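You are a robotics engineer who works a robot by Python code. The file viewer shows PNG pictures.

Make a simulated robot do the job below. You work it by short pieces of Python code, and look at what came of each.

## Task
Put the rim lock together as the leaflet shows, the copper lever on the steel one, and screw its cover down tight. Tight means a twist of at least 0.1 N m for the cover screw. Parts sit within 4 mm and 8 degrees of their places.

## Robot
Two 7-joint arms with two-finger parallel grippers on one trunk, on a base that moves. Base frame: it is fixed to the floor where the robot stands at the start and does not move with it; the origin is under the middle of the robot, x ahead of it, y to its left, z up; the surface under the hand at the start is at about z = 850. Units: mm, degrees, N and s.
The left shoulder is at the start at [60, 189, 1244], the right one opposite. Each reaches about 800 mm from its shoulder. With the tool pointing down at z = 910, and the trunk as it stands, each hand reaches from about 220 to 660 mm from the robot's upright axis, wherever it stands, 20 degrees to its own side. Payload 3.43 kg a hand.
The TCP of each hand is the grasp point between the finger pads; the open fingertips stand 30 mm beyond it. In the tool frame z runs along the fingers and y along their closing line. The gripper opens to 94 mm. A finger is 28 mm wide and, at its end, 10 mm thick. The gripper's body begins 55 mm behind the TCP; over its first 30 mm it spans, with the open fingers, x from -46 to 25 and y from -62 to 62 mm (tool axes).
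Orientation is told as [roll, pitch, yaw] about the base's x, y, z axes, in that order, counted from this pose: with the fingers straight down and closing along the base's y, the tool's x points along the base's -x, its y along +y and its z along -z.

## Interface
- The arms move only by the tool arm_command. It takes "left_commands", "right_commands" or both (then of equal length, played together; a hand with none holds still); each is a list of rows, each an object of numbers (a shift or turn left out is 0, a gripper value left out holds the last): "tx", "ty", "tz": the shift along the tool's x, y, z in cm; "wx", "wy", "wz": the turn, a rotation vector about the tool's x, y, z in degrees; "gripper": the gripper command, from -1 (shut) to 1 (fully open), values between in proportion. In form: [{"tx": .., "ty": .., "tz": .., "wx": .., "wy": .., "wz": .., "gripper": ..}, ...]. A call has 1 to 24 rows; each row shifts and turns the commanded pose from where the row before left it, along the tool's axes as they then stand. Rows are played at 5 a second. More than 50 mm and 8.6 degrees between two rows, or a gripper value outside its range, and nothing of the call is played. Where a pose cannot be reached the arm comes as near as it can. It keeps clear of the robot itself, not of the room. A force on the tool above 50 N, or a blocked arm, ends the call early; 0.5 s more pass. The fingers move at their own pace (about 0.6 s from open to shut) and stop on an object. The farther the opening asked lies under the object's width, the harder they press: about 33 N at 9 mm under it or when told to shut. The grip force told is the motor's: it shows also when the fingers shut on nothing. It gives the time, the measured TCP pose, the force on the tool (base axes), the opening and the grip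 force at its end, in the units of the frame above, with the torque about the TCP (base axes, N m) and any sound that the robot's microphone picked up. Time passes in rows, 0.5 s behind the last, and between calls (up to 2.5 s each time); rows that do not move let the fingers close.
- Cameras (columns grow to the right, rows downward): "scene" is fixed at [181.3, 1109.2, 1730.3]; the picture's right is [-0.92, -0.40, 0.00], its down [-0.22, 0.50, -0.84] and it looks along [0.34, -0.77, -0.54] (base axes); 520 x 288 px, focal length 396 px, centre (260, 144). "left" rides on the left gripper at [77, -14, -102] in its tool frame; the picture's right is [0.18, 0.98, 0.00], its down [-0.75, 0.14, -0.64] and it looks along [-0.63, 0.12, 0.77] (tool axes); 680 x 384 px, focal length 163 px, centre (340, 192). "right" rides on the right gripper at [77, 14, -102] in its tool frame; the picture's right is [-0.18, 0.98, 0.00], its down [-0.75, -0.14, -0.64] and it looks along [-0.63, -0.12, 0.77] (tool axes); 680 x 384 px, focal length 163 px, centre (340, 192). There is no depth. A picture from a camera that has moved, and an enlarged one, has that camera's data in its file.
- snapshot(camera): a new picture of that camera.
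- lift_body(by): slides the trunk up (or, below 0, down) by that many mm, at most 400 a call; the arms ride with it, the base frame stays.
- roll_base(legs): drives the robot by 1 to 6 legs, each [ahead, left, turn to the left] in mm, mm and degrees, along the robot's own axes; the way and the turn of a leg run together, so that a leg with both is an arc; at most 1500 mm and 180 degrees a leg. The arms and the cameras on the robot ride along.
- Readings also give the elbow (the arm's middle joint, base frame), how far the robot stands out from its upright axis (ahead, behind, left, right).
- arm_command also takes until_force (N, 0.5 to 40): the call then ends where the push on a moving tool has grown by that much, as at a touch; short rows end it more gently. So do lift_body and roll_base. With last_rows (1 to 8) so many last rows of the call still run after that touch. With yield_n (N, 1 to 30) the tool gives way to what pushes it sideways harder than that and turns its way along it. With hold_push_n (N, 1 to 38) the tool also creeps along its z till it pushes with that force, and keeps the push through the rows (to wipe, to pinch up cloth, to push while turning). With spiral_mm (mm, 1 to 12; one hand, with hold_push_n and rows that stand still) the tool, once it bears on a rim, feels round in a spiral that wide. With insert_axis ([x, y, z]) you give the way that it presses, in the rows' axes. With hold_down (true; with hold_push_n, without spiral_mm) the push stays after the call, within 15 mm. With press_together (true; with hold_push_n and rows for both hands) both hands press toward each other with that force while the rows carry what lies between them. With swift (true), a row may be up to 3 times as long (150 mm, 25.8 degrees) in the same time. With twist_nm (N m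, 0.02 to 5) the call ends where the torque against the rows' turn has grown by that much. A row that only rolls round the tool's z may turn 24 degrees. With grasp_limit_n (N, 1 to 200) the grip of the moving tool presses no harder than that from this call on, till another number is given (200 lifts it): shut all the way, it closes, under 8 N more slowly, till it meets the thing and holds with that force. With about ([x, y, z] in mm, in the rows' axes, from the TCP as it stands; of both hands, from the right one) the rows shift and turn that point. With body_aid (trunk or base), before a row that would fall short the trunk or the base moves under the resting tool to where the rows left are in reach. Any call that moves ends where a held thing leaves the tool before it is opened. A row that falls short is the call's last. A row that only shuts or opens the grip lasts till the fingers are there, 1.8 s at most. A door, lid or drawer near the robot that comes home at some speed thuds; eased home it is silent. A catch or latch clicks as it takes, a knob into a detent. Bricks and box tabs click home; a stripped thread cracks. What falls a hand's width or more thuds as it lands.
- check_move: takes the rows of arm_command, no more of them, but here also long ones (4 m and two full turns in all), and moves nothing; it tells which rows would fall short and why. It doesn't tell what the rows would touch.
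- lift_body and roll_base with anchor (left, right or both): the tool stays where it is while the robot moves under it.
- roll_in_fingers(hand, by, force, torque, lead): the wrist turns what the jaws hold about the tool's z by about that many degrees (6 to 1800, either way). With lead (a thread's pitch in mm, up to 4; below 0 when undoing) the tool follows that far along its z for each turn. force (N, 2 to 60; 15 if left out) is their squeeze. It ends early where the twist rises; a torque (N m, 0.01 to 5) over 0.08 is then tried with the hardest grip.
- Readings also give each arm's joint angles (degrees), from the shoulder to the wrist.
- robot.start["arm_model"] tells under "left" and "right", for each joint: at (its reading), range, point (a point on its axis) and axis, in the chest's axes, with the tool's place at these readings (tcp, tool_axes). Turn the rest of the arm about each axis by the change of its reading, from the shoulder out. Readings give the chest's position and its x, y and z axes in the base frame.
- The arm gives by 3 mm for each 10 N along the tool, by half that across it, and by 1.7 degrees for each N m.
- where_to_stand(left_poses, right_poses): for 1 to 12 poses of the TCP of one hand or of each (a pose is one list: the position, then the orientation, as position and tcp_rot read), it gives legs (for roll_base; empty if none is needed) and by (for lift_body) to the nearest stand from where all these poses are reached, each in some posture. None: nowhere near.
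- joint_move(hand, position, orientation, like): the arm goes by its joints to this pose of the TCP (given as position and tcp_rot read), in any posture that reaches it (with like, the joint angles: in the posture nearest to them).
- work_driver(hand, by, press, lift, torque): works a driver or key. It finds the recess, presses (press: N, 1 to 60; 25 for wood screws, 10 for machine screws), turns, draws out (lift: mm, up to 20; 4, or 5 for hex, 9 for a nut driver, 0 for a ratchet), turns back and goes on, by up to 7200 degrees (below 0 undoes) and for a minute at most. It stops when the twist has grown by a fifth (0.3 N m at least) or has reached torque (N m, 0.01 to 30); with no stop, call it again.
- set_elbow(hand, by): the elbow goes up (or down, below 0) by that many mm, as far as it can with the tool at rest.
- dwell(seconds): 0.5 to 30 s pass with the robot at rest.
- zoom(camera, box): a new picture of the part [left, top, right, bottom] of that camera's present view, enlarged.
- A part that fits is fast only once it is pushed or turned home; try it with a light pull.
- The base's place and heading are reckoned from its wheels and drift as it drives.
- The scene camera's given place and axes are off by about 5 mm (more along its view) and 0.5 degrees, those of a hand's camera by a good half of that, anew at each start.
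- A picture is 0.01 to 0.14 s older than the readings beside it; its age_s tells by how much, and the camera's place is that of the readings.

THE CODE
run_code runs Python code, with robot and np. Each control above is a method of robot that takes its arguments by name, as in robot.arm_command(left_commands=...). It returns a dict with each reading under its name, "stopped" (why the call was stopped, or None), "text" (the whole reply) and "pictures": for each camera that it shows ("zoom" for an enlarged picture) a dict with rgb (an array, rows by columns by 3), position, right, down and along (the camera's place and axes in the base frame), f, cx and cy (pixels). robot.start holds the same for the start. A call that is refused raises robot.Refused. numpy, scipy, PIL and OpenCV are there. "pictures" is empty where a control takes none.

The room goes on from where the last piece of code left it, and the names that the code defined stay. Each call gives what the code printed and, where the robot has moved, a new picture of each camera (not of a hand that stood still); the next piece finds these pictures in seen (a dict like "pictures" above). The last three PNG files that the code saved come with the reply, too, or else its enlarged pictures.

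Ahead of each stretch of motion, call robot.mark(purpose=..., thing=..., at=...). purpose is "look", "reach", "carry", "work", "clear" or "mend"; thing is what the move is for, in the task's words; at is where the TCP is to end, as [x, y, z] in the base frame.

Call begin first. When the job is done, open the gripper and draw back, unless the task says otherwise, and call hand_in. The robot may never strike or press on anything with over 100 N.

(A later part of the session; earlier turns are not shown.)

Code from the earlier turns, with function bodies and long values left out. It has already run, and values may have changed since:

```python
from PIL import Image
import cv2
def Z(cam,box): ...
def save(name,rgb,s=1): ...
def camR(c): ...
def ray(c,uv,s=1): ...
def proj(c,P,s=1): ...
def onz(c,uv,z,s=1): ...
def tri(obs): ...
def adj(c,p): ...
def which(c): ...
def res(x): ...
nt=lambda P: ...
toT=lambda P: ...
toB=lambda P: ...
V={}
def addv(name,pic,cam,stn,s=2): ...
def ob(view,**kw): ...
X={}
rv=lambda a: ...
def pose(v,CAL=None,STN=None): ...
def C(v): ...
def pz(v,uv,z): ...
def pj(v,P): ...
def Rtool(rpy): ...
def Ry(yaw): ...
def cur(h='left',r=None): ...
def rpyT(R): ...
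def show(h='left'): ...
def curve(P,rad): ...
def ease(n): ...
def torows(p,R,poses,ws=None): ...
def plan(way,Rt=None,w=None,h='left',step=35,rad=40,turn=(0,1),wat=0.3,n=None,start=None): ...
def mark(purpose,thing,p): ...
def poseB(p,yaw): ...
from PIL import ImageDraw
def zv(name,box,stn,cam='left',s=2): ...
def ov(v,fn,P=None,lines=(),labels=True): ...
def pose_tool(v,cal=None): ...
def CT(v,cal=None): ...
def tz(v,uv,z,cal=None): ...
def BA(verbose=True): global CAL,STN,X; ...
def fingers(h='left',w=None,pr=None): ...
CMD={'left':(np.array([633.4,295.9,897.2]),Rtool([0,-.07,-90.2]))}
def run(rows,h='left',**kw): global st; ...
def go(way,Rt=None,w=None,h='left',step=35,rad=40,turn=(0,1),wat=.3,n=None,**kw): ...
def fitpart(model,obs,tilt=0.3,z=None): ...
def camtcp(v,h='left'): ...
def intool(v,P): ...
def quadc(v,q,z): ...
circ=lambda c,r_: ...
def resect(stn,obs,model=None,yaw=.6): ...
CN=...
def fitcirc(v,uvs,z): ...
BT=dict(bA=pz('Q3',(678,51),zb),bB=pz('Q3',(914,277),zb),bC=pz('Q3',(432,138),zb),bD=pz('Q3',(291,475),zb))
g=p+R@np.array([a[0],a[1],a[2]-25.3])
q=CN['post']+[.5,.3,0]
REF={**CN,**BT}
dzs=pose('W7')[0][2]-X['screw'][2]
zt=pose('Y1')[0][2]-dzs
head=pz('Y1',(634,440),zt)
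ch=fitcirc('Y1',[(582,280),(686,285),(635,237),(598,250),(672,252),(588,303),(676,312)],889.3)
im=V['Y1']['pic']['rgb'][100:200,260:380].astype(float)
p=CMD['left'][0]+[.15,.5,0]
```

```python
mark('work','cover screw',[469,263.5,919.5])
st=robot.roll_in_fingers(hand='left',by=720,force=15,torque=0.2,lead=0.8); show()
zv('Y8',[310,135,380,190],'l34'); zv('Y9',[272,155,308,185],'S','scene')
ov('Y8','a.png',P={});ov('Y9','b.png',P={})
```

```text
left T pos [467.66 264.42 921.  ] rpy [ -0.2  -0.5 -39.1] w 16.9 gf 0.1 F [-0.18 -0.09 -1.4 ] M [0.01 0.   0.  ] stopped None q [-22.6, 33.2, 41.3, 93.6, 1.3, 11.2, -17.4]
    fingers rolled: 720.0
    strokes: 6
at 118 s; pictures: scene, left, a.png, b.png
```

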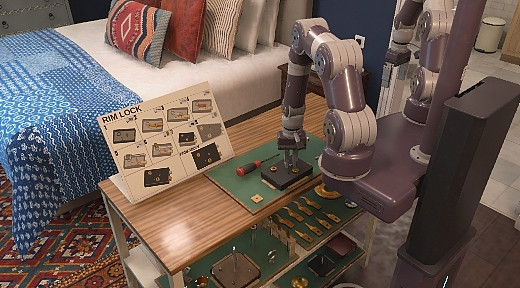

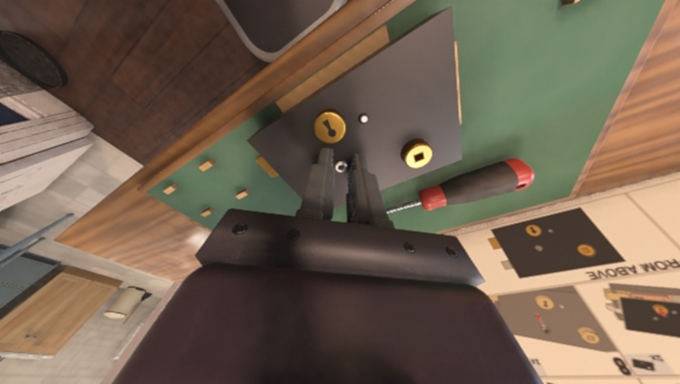

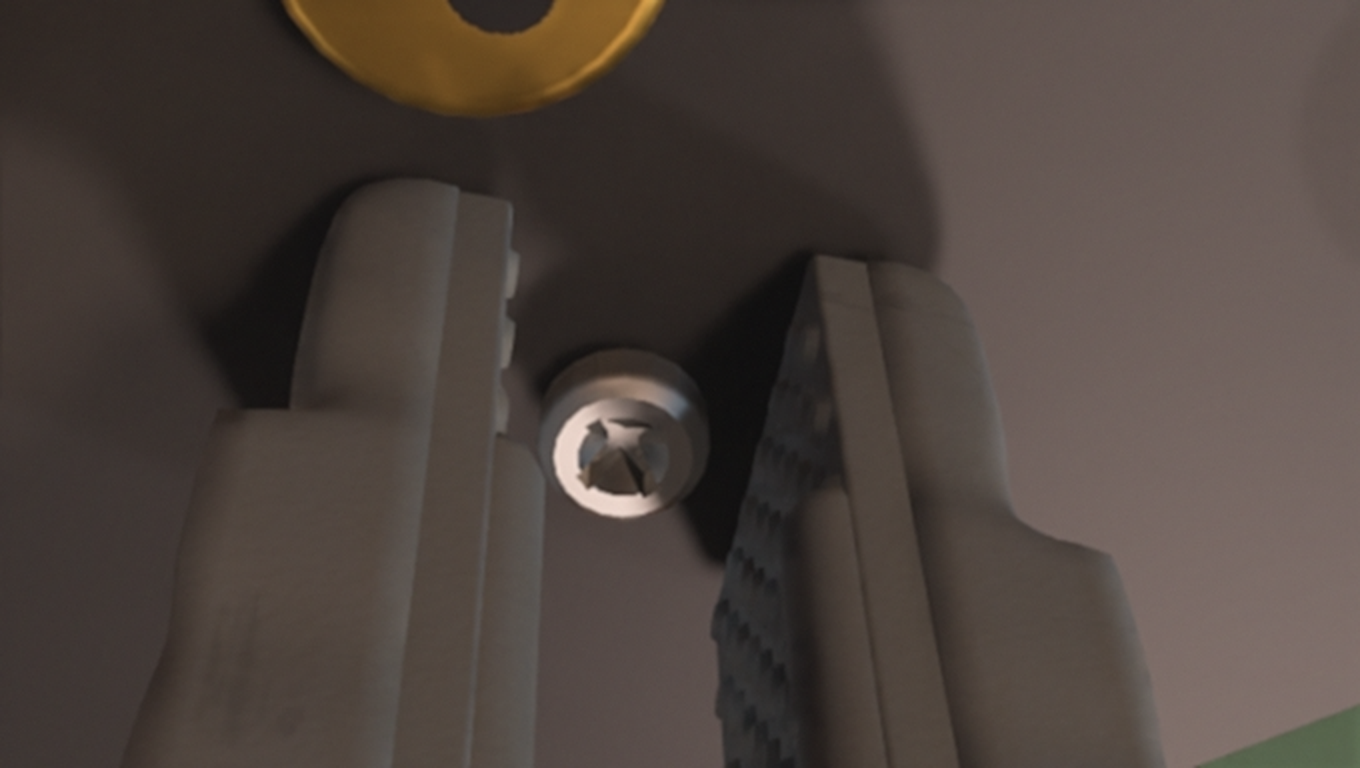

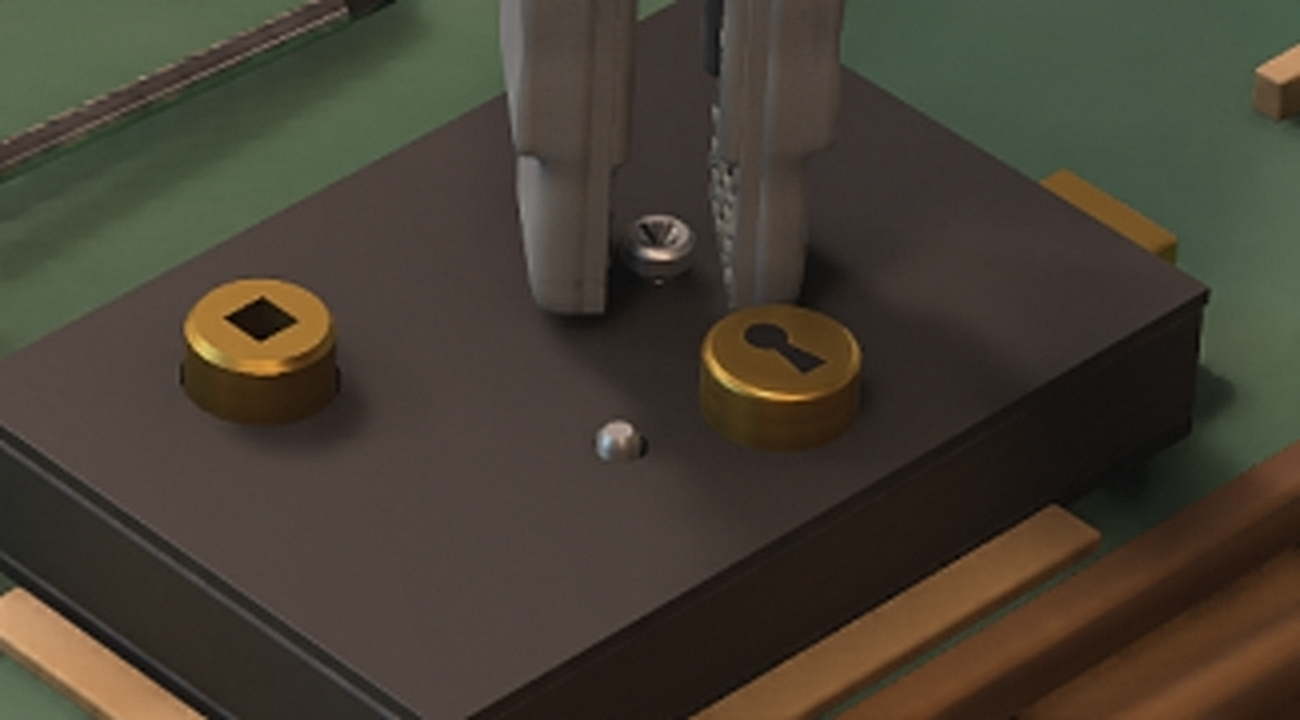

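```python
zv('Y10',[220,70,480,215],'l34')
REF['boss']=pz('Y2',(590,267),898.9); REF['fo']=quadc('Y2',[(989,409),(1035,389),(1044,428),(999,446)],899.9); REF['k1']=pz('Y2',(179,325),889.3); REF['k2']=pz('Y2',(1225,437),889.3)
def vert(v,uv,xy):
    o,d=ray(C(v),uv,V[v]['s']); s=((np.array(xy)-o[:2])@d[:2])/(d[:2]@d[:2]); return o+s*d
hs=pz('Y3',(657,270),889.3)
print('head top', vert('Y9',(660,234),hs[:2]), 'before',vert('Y7',(661,224),hs[:2]),'in block',vert('W3',(624,430),X['screw'][:2]))
ov('Y10','a.png',P=REF)
ov('Y9','b.png',P={},lines=[circ(hs+[-.2,-.2,0],5.3),circ(hs+[-.2,-.2,6.4],4.2)]); im=Image.open('b.png').crop((520,170,820,340)).resize((1200,680),Image.LANCZOS); im.save('b.png')
```

```text
head top [467.49 263.46 895.87] before [467.44 263.41 897.69] in block [432.4  448.77 876.47]
at 118 s; pictures: a.png, b.png
```

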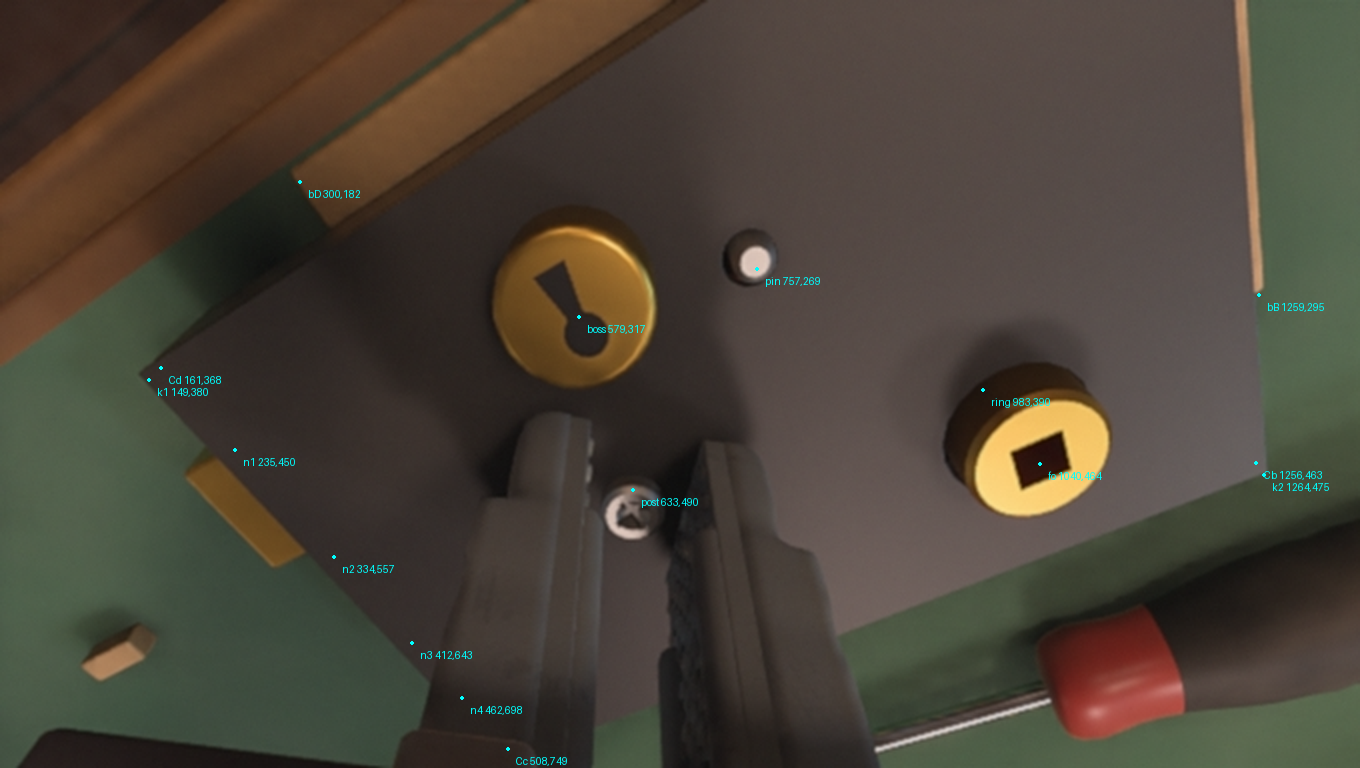

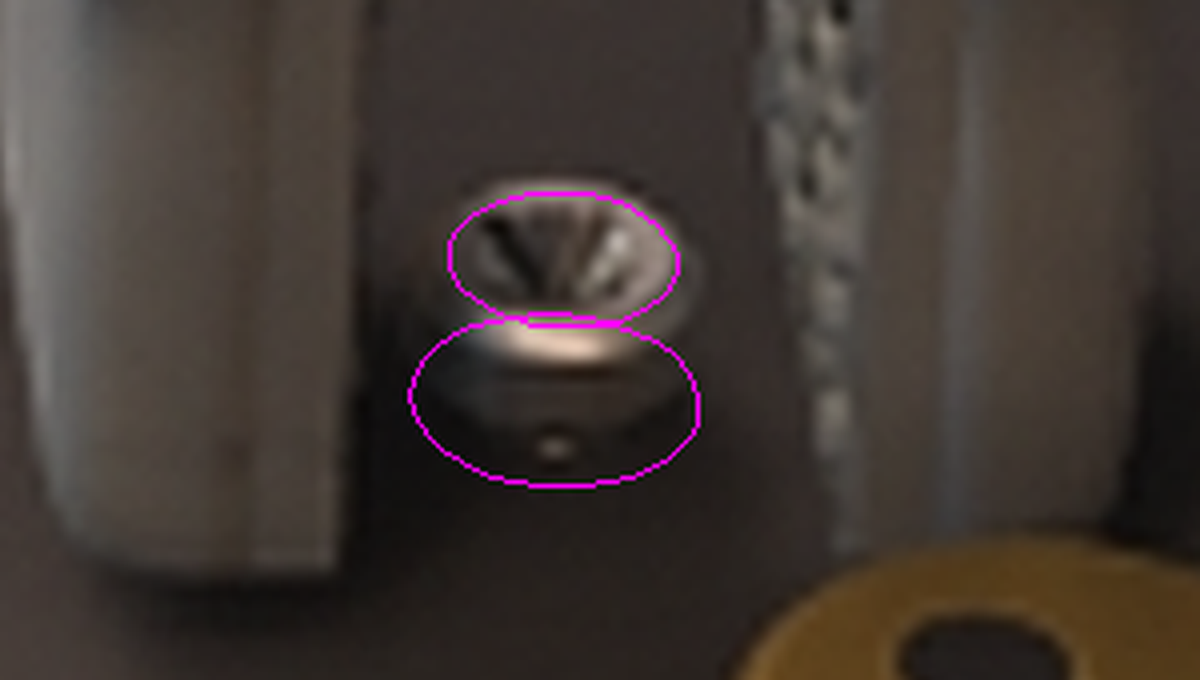

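```python
resect('l34',[('Y10','pin',(755,262)),('Y10','bD',(290,171)),('Y10','bB',(1264,289)),('Y10','boss',(574,309)),('Y10','fo',(1041,461)),('Y10','k1',(138,373)),('Y10','k2',(1268,472))],REF)
hd=vert('Y8',(624,459),(468.0,264.7)); print(hd,intool('Y8',hd),intool('Y8',np.r_[hd[:2],889.3]))
hd=pz('Y8',(624,459),895.9); print(hd,intool('Y8',hd))
o,Rc=pose('Y8'); print(rpyT(Rc@pose_tool('Y1')[1].T),rpyT(pose('Y1')[1]@pose_tool('Y1')[1].T))
print(st['text'])
```

```text
resect [ 1.57 -0.27 -1.4  -0.02 -0.02  0.16] res [ 0.11 -0.66  0.46  0.67 -0.48  0.38 -0.18 -0.01  0.38 -0.23 -0.42 -0.03  0.13  0.02]
[468.01 264.73 896.7 ] [-0.17  0.7  24.06] [-0.1   0.72 31.46]
[468.46 264.49 895.9 ] [-0.65  0.79 24.87]
[ -0.18  -0.49 -38.92] [ -0.1    0.21 -37.88]
time_s: 118.5
left_position: [535.8, 39.2, 921.0]
left_tcp_rot: [-0.2, -0.5, -64.4]
left_force: [-0.2, 0.0, -1.4]
left_mean force: [0.17, -0.49, -0.51]
left_moment: [0.01, 0.0, 0.0]
left_width: 16.9
left_grip_force: 0.1
left_joint angles: [-22.6, 33.2, 41.3, 93.6, 1.3, 11.2, -17.4]
left_elbow: [474.9, 109.3, 1383.2]
right_position: [276.4, -379.5, 1110.8]
right_tcp_rot: [0.0, 0.1, -25.6]
right_force: [-0.6, 0.3, 1.2]
right_mean force: [-0.02, -0.18, 0.4]
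right_moment: [0.02, -0.02, 0.01]
right_width: 94.2
right_grip_force: 0.1
right_joint angles: [43.1, 19.7, 11.4, 111.6, 0.0, 37.3, -43.1]
right_elbow: [205.6, -199.8, 1510.7]
trunk travel left (down, up): [-815.0, 175.0]
robot x, y, heading: [175.4, 148.9, -25.4]
stands out: [424.0, 250.0, 273.0, 496.0]
chest position: [174.7, 149.8, 1242.9]
chest axes: [[0.9014, -0.4329, -0.0012], [0.4329, 0.9014, 0.0011], [0.0006, -0.0015, 1.0]]
fingers rolled: 720.0
strokes: 6
at 118 s; pictures: none, as the robot has not moved
```

```python
mark('work','cover screw',[468,264.5,920.2])
st=robot.roll_in_fingers(hand='left',by=1260,force=15,torque=0.2,lead=0.25); show()
zv('Z1',[310,135,380,190],'l35'); zv('Z2',[272,155,308,185],'S','scene'); zv('Z3',[220,70,480,215],'l35')
ov('Z1','a.png',P={});ov('Z2','b.png',P={});ov('Z3','c.png',P={})
```

```text
left T pos [468.37 264.54 920.  ] rpy [ -0.4  -0.3 -40.2] w 17.8 gf 0.1 F [ 1.4   0.55 -0.2 ] M [ 0.03 -0.02  0.03] stopped None q [-22.5, 34.7, 39.3, 94.8, 2.7, 10.9, -20.1]
    fingers rolled: 1260.0
    strokes: 9
at 168 s; pictures: scene, a.png, b.png, c.png
```

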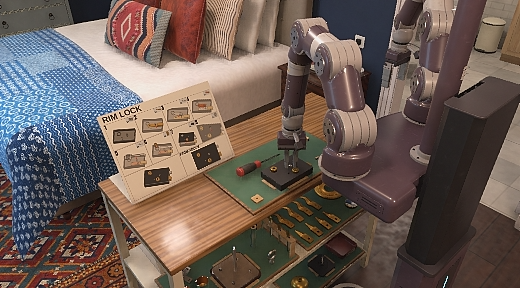

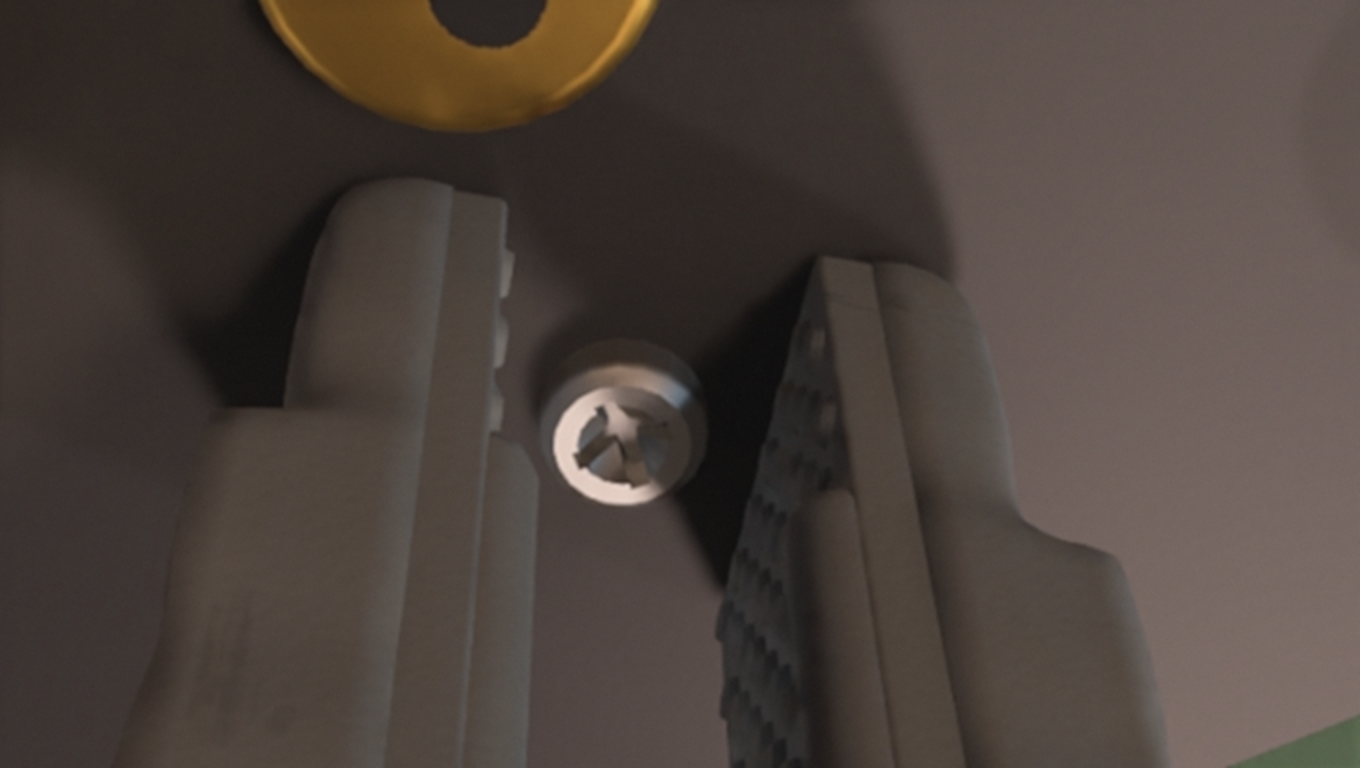

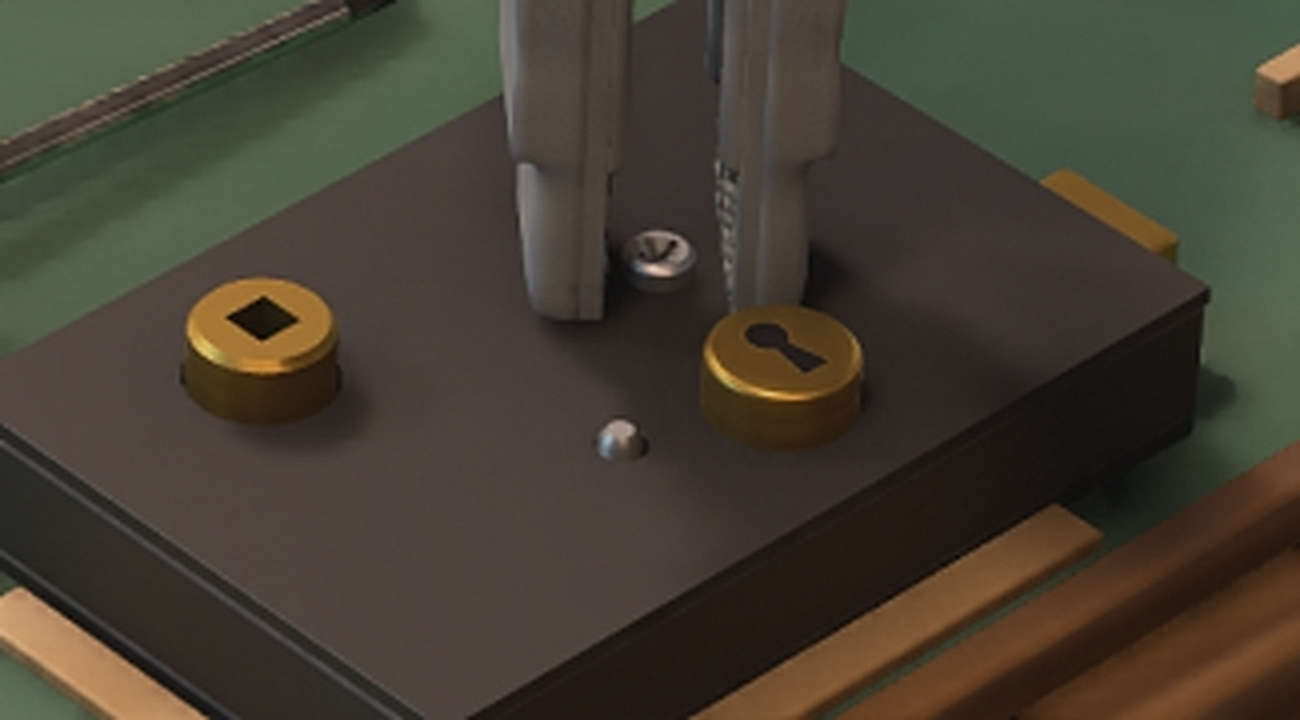

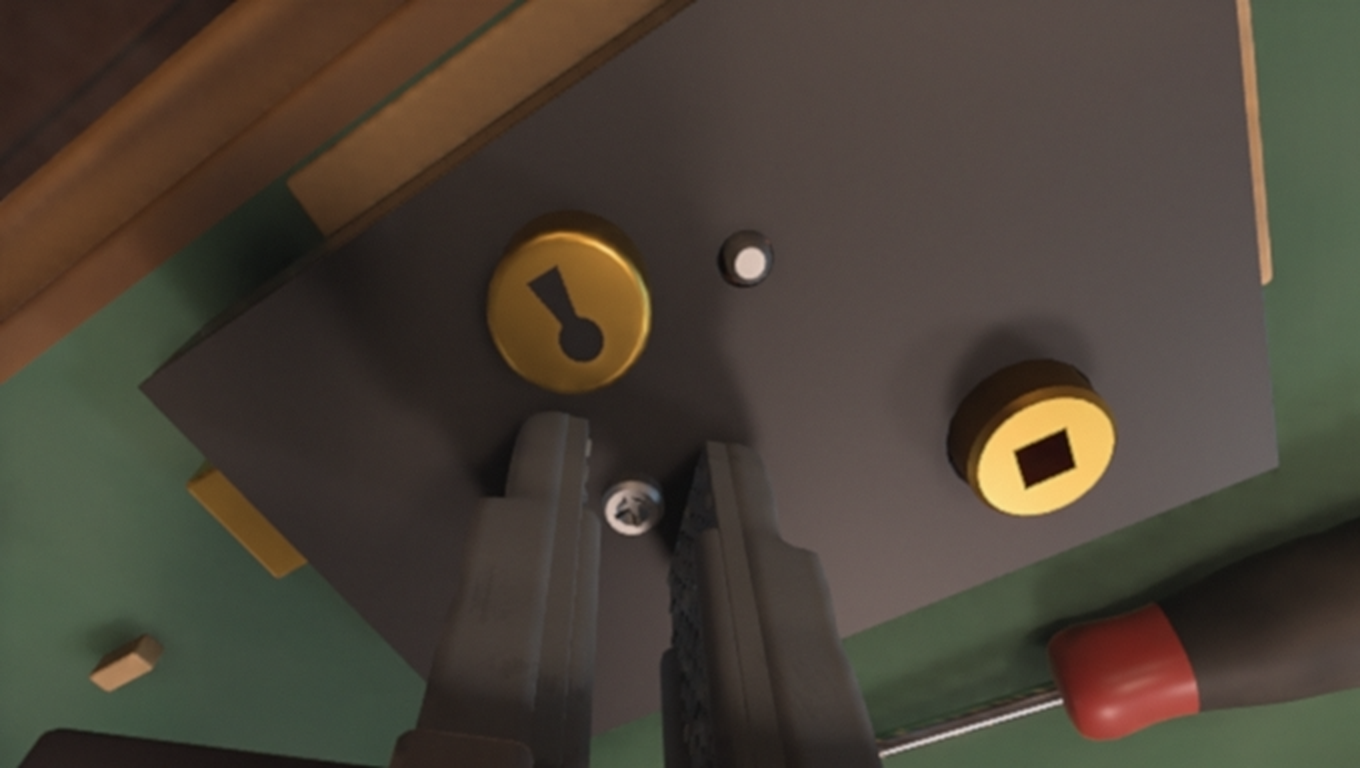

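```python
CMD['left']=cur()
mark('work','cover screw',cur()[0])
run([dict(gripper=-1),dict()],grasp_limit_n=200)
zv('Z4',[322,150,362,180],'l36')
run([dict(wz=8) for _ in range(15)],twist_nm=0.2)
zv('Z5',[322,150,362,180],'l37'); zv('Z6',[272,155,308,185],'S','scene')
ov('Z4','a.png',P={});ov('Z5','b.png',P={});ov('Z6','c.png',P={})
```

```text
left T pos [468.42 264.67 920.1 ] rpy [ -0.4  -0.1 -40.2] w 9.4 gf 32.9 F [ 0.01  0.45 -0.8 ] M [ 0.03  0.01 -0.02] stopped None q [-22.5, 34.7, 39.2, 94.7, 2.4, 11.1, -19.7]
    left joints allow a turn about the tool's z of: [150.0, -190.0]
    cmd [468.37 264.54 920.  ] [ -0.4  -0.3 -40.2] meas-cmd [0.05 0.13 0.1 ] cam-cmd [0.05 0.13 0.1 ]
left T pos [468.77 264.39 920.4 ] rpy [   0.3   -0.3 -159.7] w 9.0 gf 32.9 F [-1.64  0.89 -0.3 ] M [0.02 0.04 0.1 ] stopped None q [-22.5, 33.0, 42.4, 92.3, 2.1, 12.3, -139.0]
    left joints allow a turn about the tool's z of: [30.0, -310.0]
    cmd [468.37 264.54 920.  ] [   0.46   -0.2  -160.2 ] meas-cmd [ 0.4  -0.14  0.4 ] cam-cmd [ 0.4  -0.14  0.4 ]
at 175 s; pictures: scene, left, a.png, b.png, c.png
```

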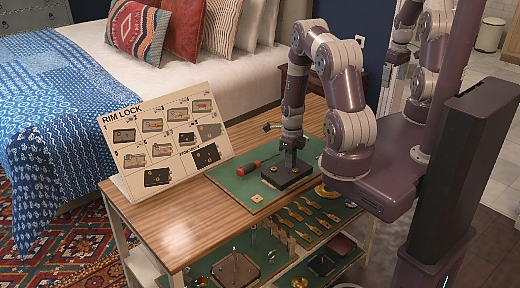

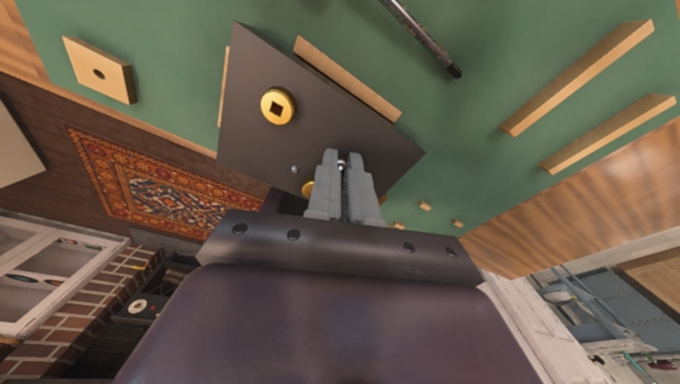

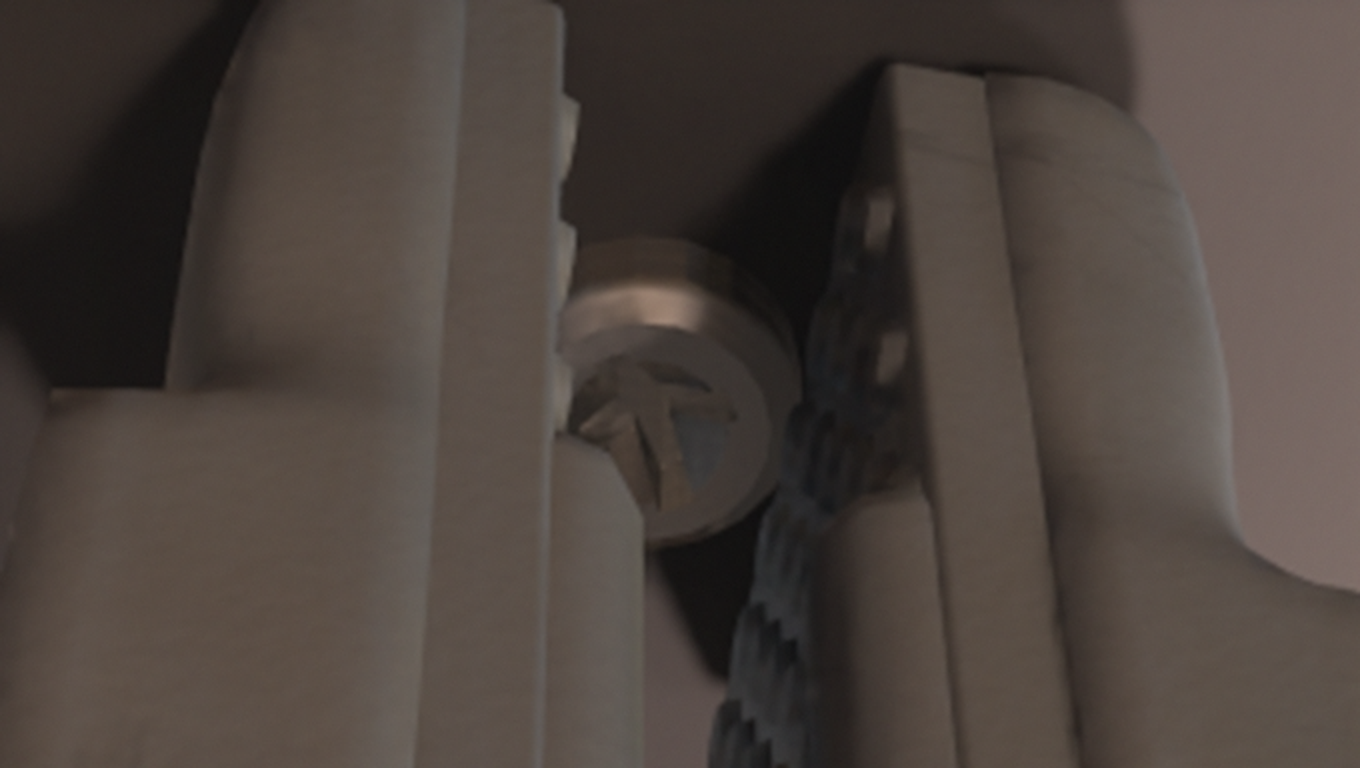

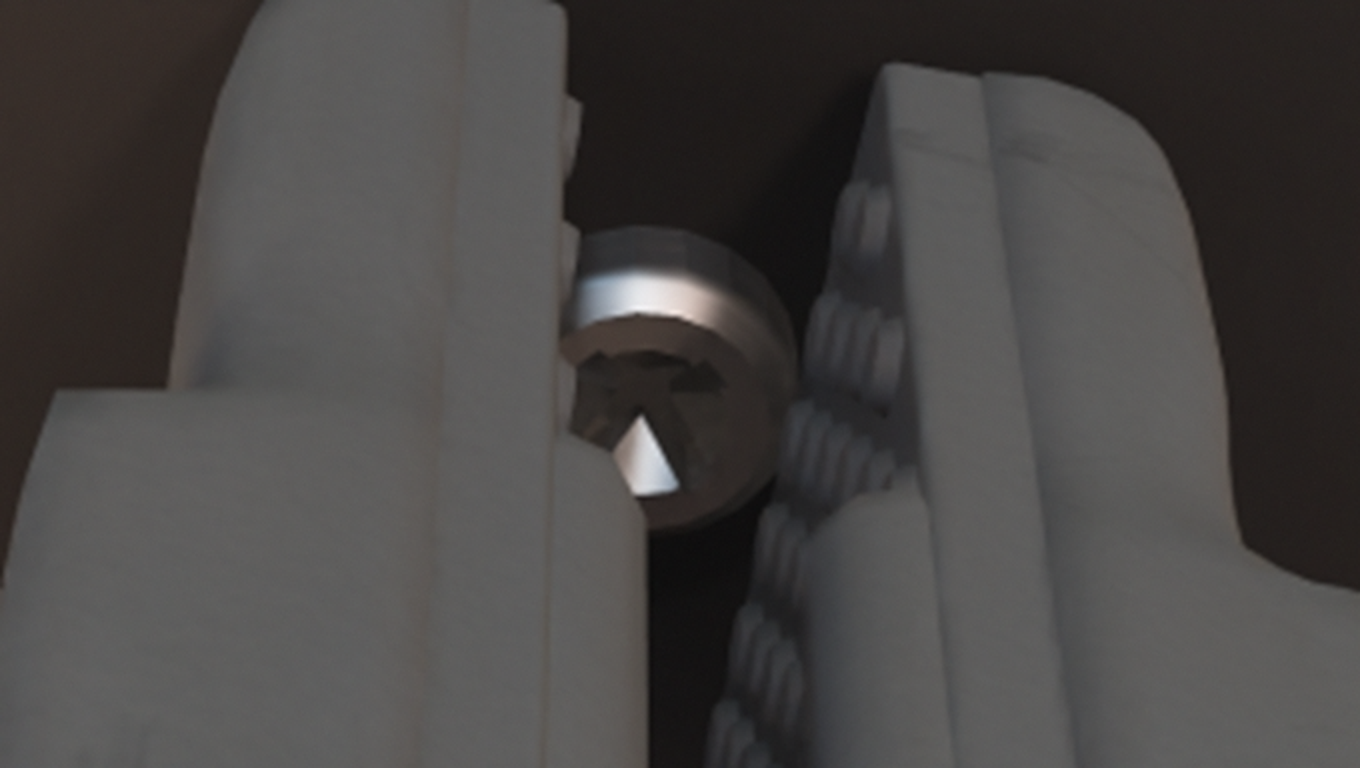

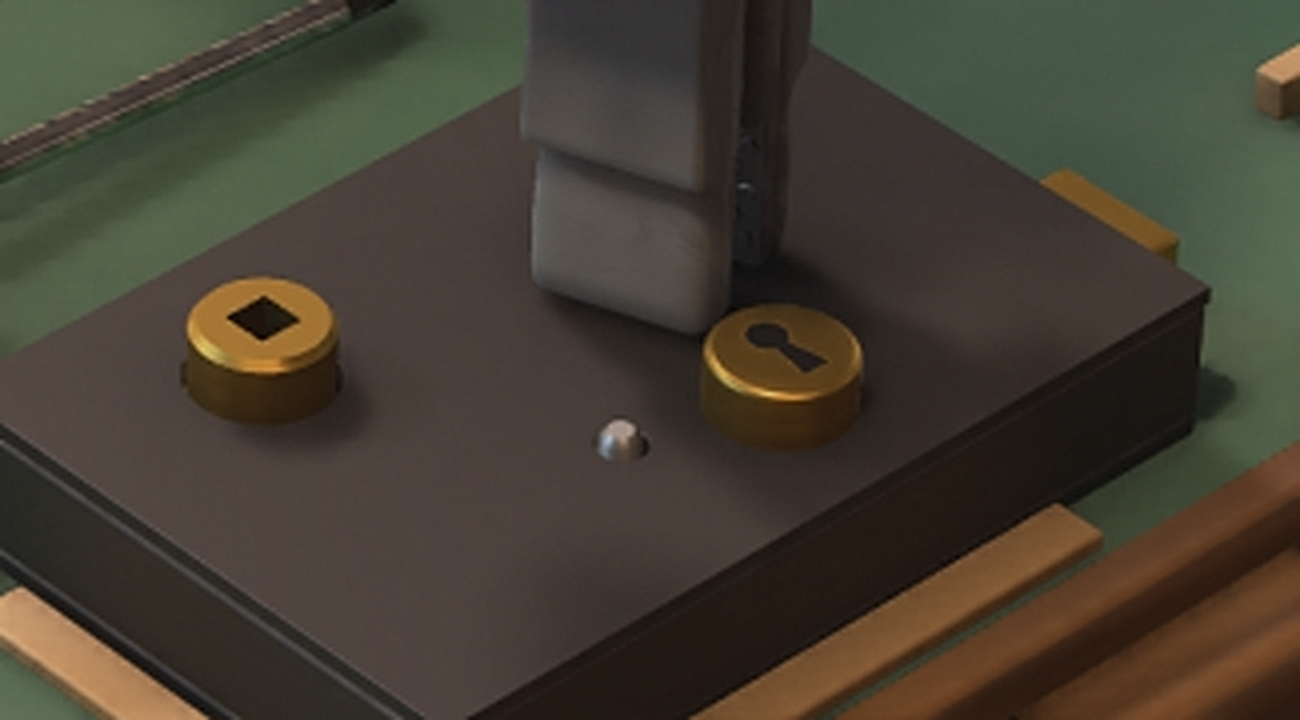

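```python
ms=[]
for i in range(8):
    s_=robot.dwell(seconds=0.5); ms.append(np.r_[toT(s_['left_moment']),toT(s_['left_force']),s_['left_width'],s_['time_s']])
ms=np.array(ms); print(ms); print(np.round(ms.mean(0),3).tolist())
```

```text
[[  0.11   0.06  -0.02  -0.26   0.54  -0.3    8.9  175.3 ]
 [  0.07   0.02  -0.02  -0.35   0.5   -0.2    8.9  175.8 ]
 [  0.04   0.05   0.    -0.08   0.63  -0.7    8.9  176.3 ]
 [  0.05   0.04   0.    -0.48   0.55   0.8    8.9  176.8 ]
 [  0.08   0.     0.01   0.     0.22  -0.2    8.9  177.3 ]
 [  0.05   0.03   0.02  -0.29   0.86   0.2    8.9  177.8 ]
 [  0.07   0.07  -0.04  -0.2    1.12  -0.4    8.9  178.3 ]
 [  0.07   0.01   0.02  -0.17   0.36   1.     8.9  178.8 ]]
[0.067, 0.036, -0.004, -0.227, 0.598, 0.025, 8.9, 177.05]
at 179 s; pictures: scene
```

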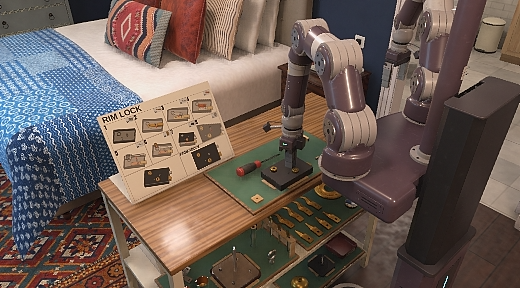

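```python
print('tip',X['tip'],tri([(C('G3'),(191,33),2),(C('P1'),(81,291),2),(C('S2'),(970,316),2.5),(C('RB'),(256,348),2)]))
print('black end',tri([(C('G3'),(226,150),2),(C('P1'),(69,184),2),(C('RB'),(340,341),2),(C('C5'),(595,108),2)]))
print('junction',tri([(C('LB'),(266,287),2),(C('G3'),(343,560),2),(C('S2'),(686,442),2.5),(C('RB'),(757,287),2)]))
print('hole',tri([(C('LB'),(703,420),2),(C('S2'),(373,523),2.5),(C('E2'),(1240,260),2),(C('Q3'),(1309,415),2)]))
def ortho(v,z,n0,n1,t0,t1,k=6):
    nn,tt=np.meshgrid(np.arange(n1,n0,-1/k),np.arange(t1,t0,-1/k),indexing='ij')
    uv=proj(C(v),np.stack([nn,tt,np.full_like(nn,z)],-1)).astype(np.float32)-.5
    im=Image.fromarray(cv2.remap(V[v]['pic']['rgb'].astype(np.uint8),uv[...,0],uv[...,1],cv2.INTER_CUBIC)); d=ImageDraw.Draw(im)
    for t in range(int(t0//10+1)*10,int(t1),10): d.line([((t1-t)*k,0),((t1-t)*k,8)],fill='cyan'); d.text(((t1-t)*k-8,10),str(t),fill='cyan')
    for n in range(int(n0//10+1)*10,int(n1),10): d.line([(0,(n1-n)*k),(8,(n1-n)*k)],fill='cyan'); d.text((10,(n1-n)*k-5),str(n),fill='cyan')
    return im
ortho('LB',878,535,605,280,440,8).save('a.png')
ortho('Z1',893.6,458,478,254,274,35).save('b.png')
zv('DT',[415,35,485,85],'l37'); im=V['DT']['pic']['rgb'].astype(float); save('c.png',np.clip((im/255)**.55*280,0,255),2)
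```

```text
tip [568.96 217.42 867.77] (array([569.34, 217.88, 868.03]), array([1.31, 0.26, 0.74, 0.58]))
black end (array([569.03, 233.54, 870.31]), array([0.77, 0.72, 0.42, 1.23]))
junction (array([567.34, 317.23, 877.18]), array([1.95, 1.33, 2.3 , 0.92]))
hole (array([571.14, 407.5 , 893.66]), array([0.34, 0.55, 0.11, 0.68]))
at 179 s; pictures: a.png, b.png, c.png
```

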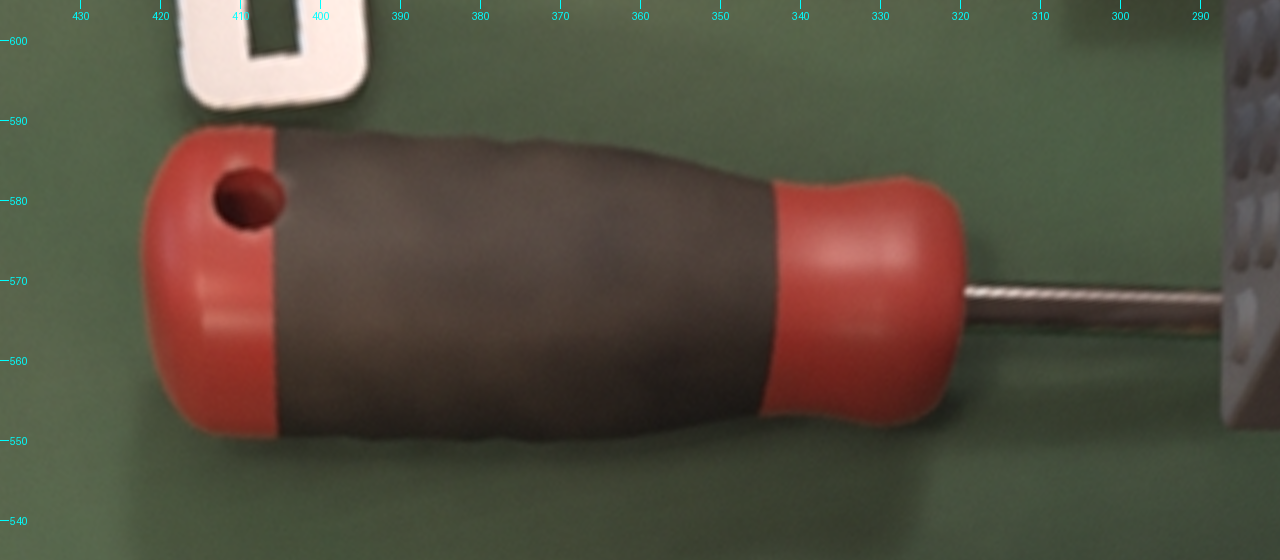

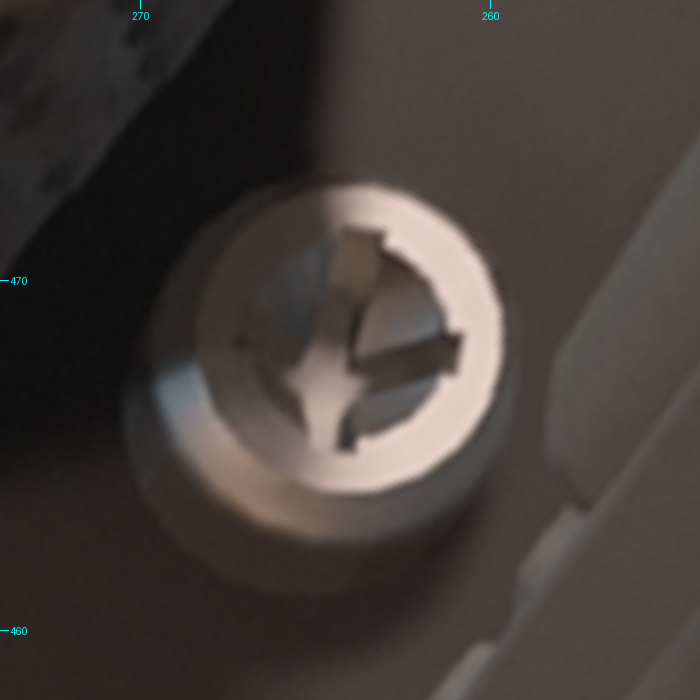

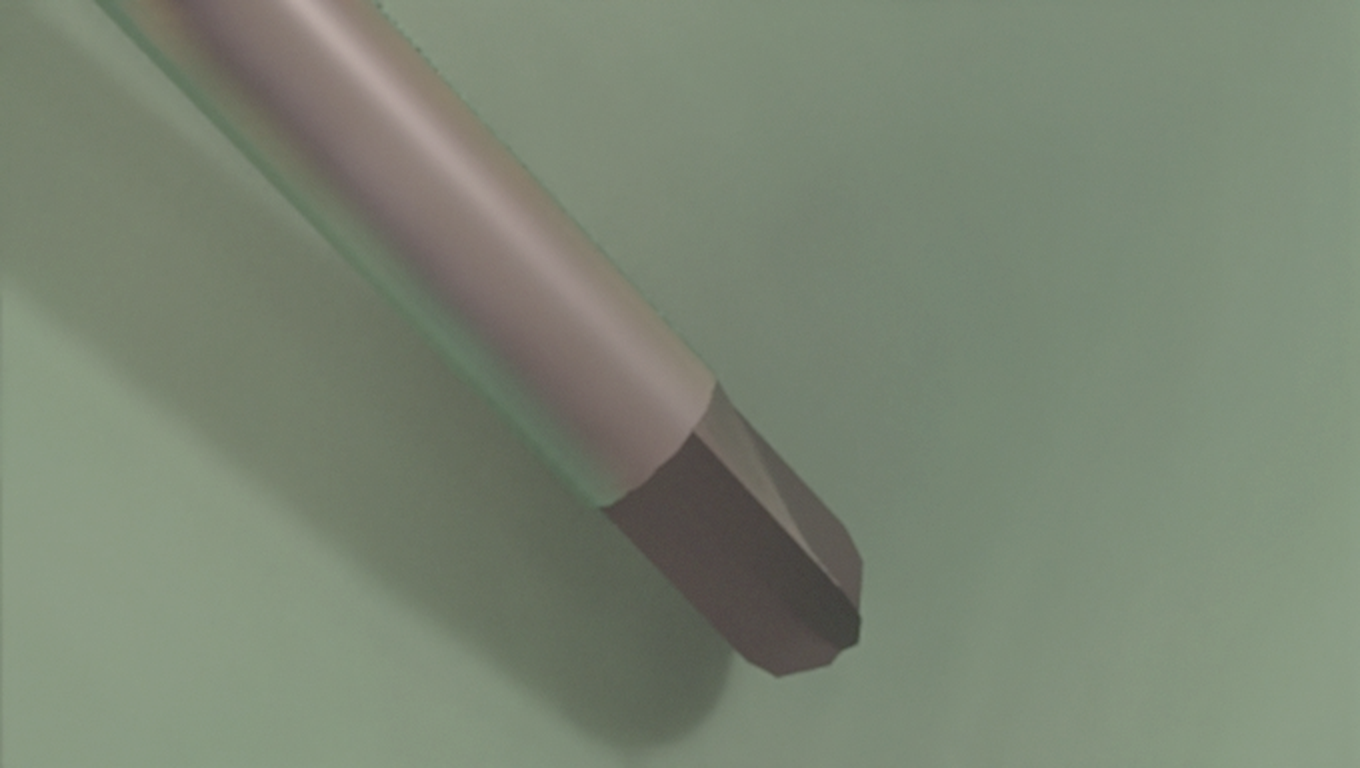

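```python
CMD['left']=cur(); p=cur()[0]
mark('clear','cover screw',[435,510,1005])
run([dict(gripper=18/47-1),dict()])
go([[p[0],p[1],985],[435,510,1005]],-160,step=35,rad=40)
zv('AA',[400,140,560,230],'l38'); ov('AA','a.png',P=REF)
print(pj('AA',np.array([468,264.5,893.6]))/2)
c=pose('AA'); full=robot.snapshot(camera='left')['pictures']['left']; addv('AF',full,'left','l38',1); u,v=pj('AF',np.array([468,264.5,893.6])); print(u,v)
zv('AB',[u-16,v-10,u+16,v+10],'l38'); ov('AB','b.png',P={})
```

```text
left T pos [468.42 264.45 920.  ] rpy [   0.6    0.  -159.8] w 18.0 gf 0.1 F [-0.31  0.19 -0.1 ] M [ 0.   -0.01  0.  ] stopped None q [-22.5, 32.7, 42.7, 92.5, 2.6, 11.7, -139.5]
    left joints allow a turn about the tool's z of: [30.0, -310.0]
    cmd [468.77 264.39 920.4 ] [   0.3   -0.3 -159.7] meas-cmd [-0.36  0.05 -0.4 ] cam-cmd [-0.36  0.05 -0.4 ]
left T pos [ 439.31  479.98 1001.3 ] rpy [  -0.2    0.3 -160.6] w 18.0 gf 0.0 F [-0.18 -0.09 -0.6 ] M [ 0.01 -0.    0.  ] stopped None q [16.0, 27.6, 20.2, 122.4, -2.1, 9.2, -174.2]
    left hand out of reach, approached as far as the arm can: row 10 (row 10: joint 7 at its end (1 is at the shoulder); short by 22.0 mm and 1.0 degrees)
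    left joints allow a turn about the tool's z of: [0.0, -350.0]
    cmd [ 435.  510. 1005.] [   0.    0. -160.] meas-cmd [  4.31 -30.02  -3.7 ] cam-cmd [  4.31 -30.02  -3.7 ]
[284.1  194.99]
466.81562631116697 185.69371969527845
at 183 s; pictures: scene, left, a.png, b.png
```

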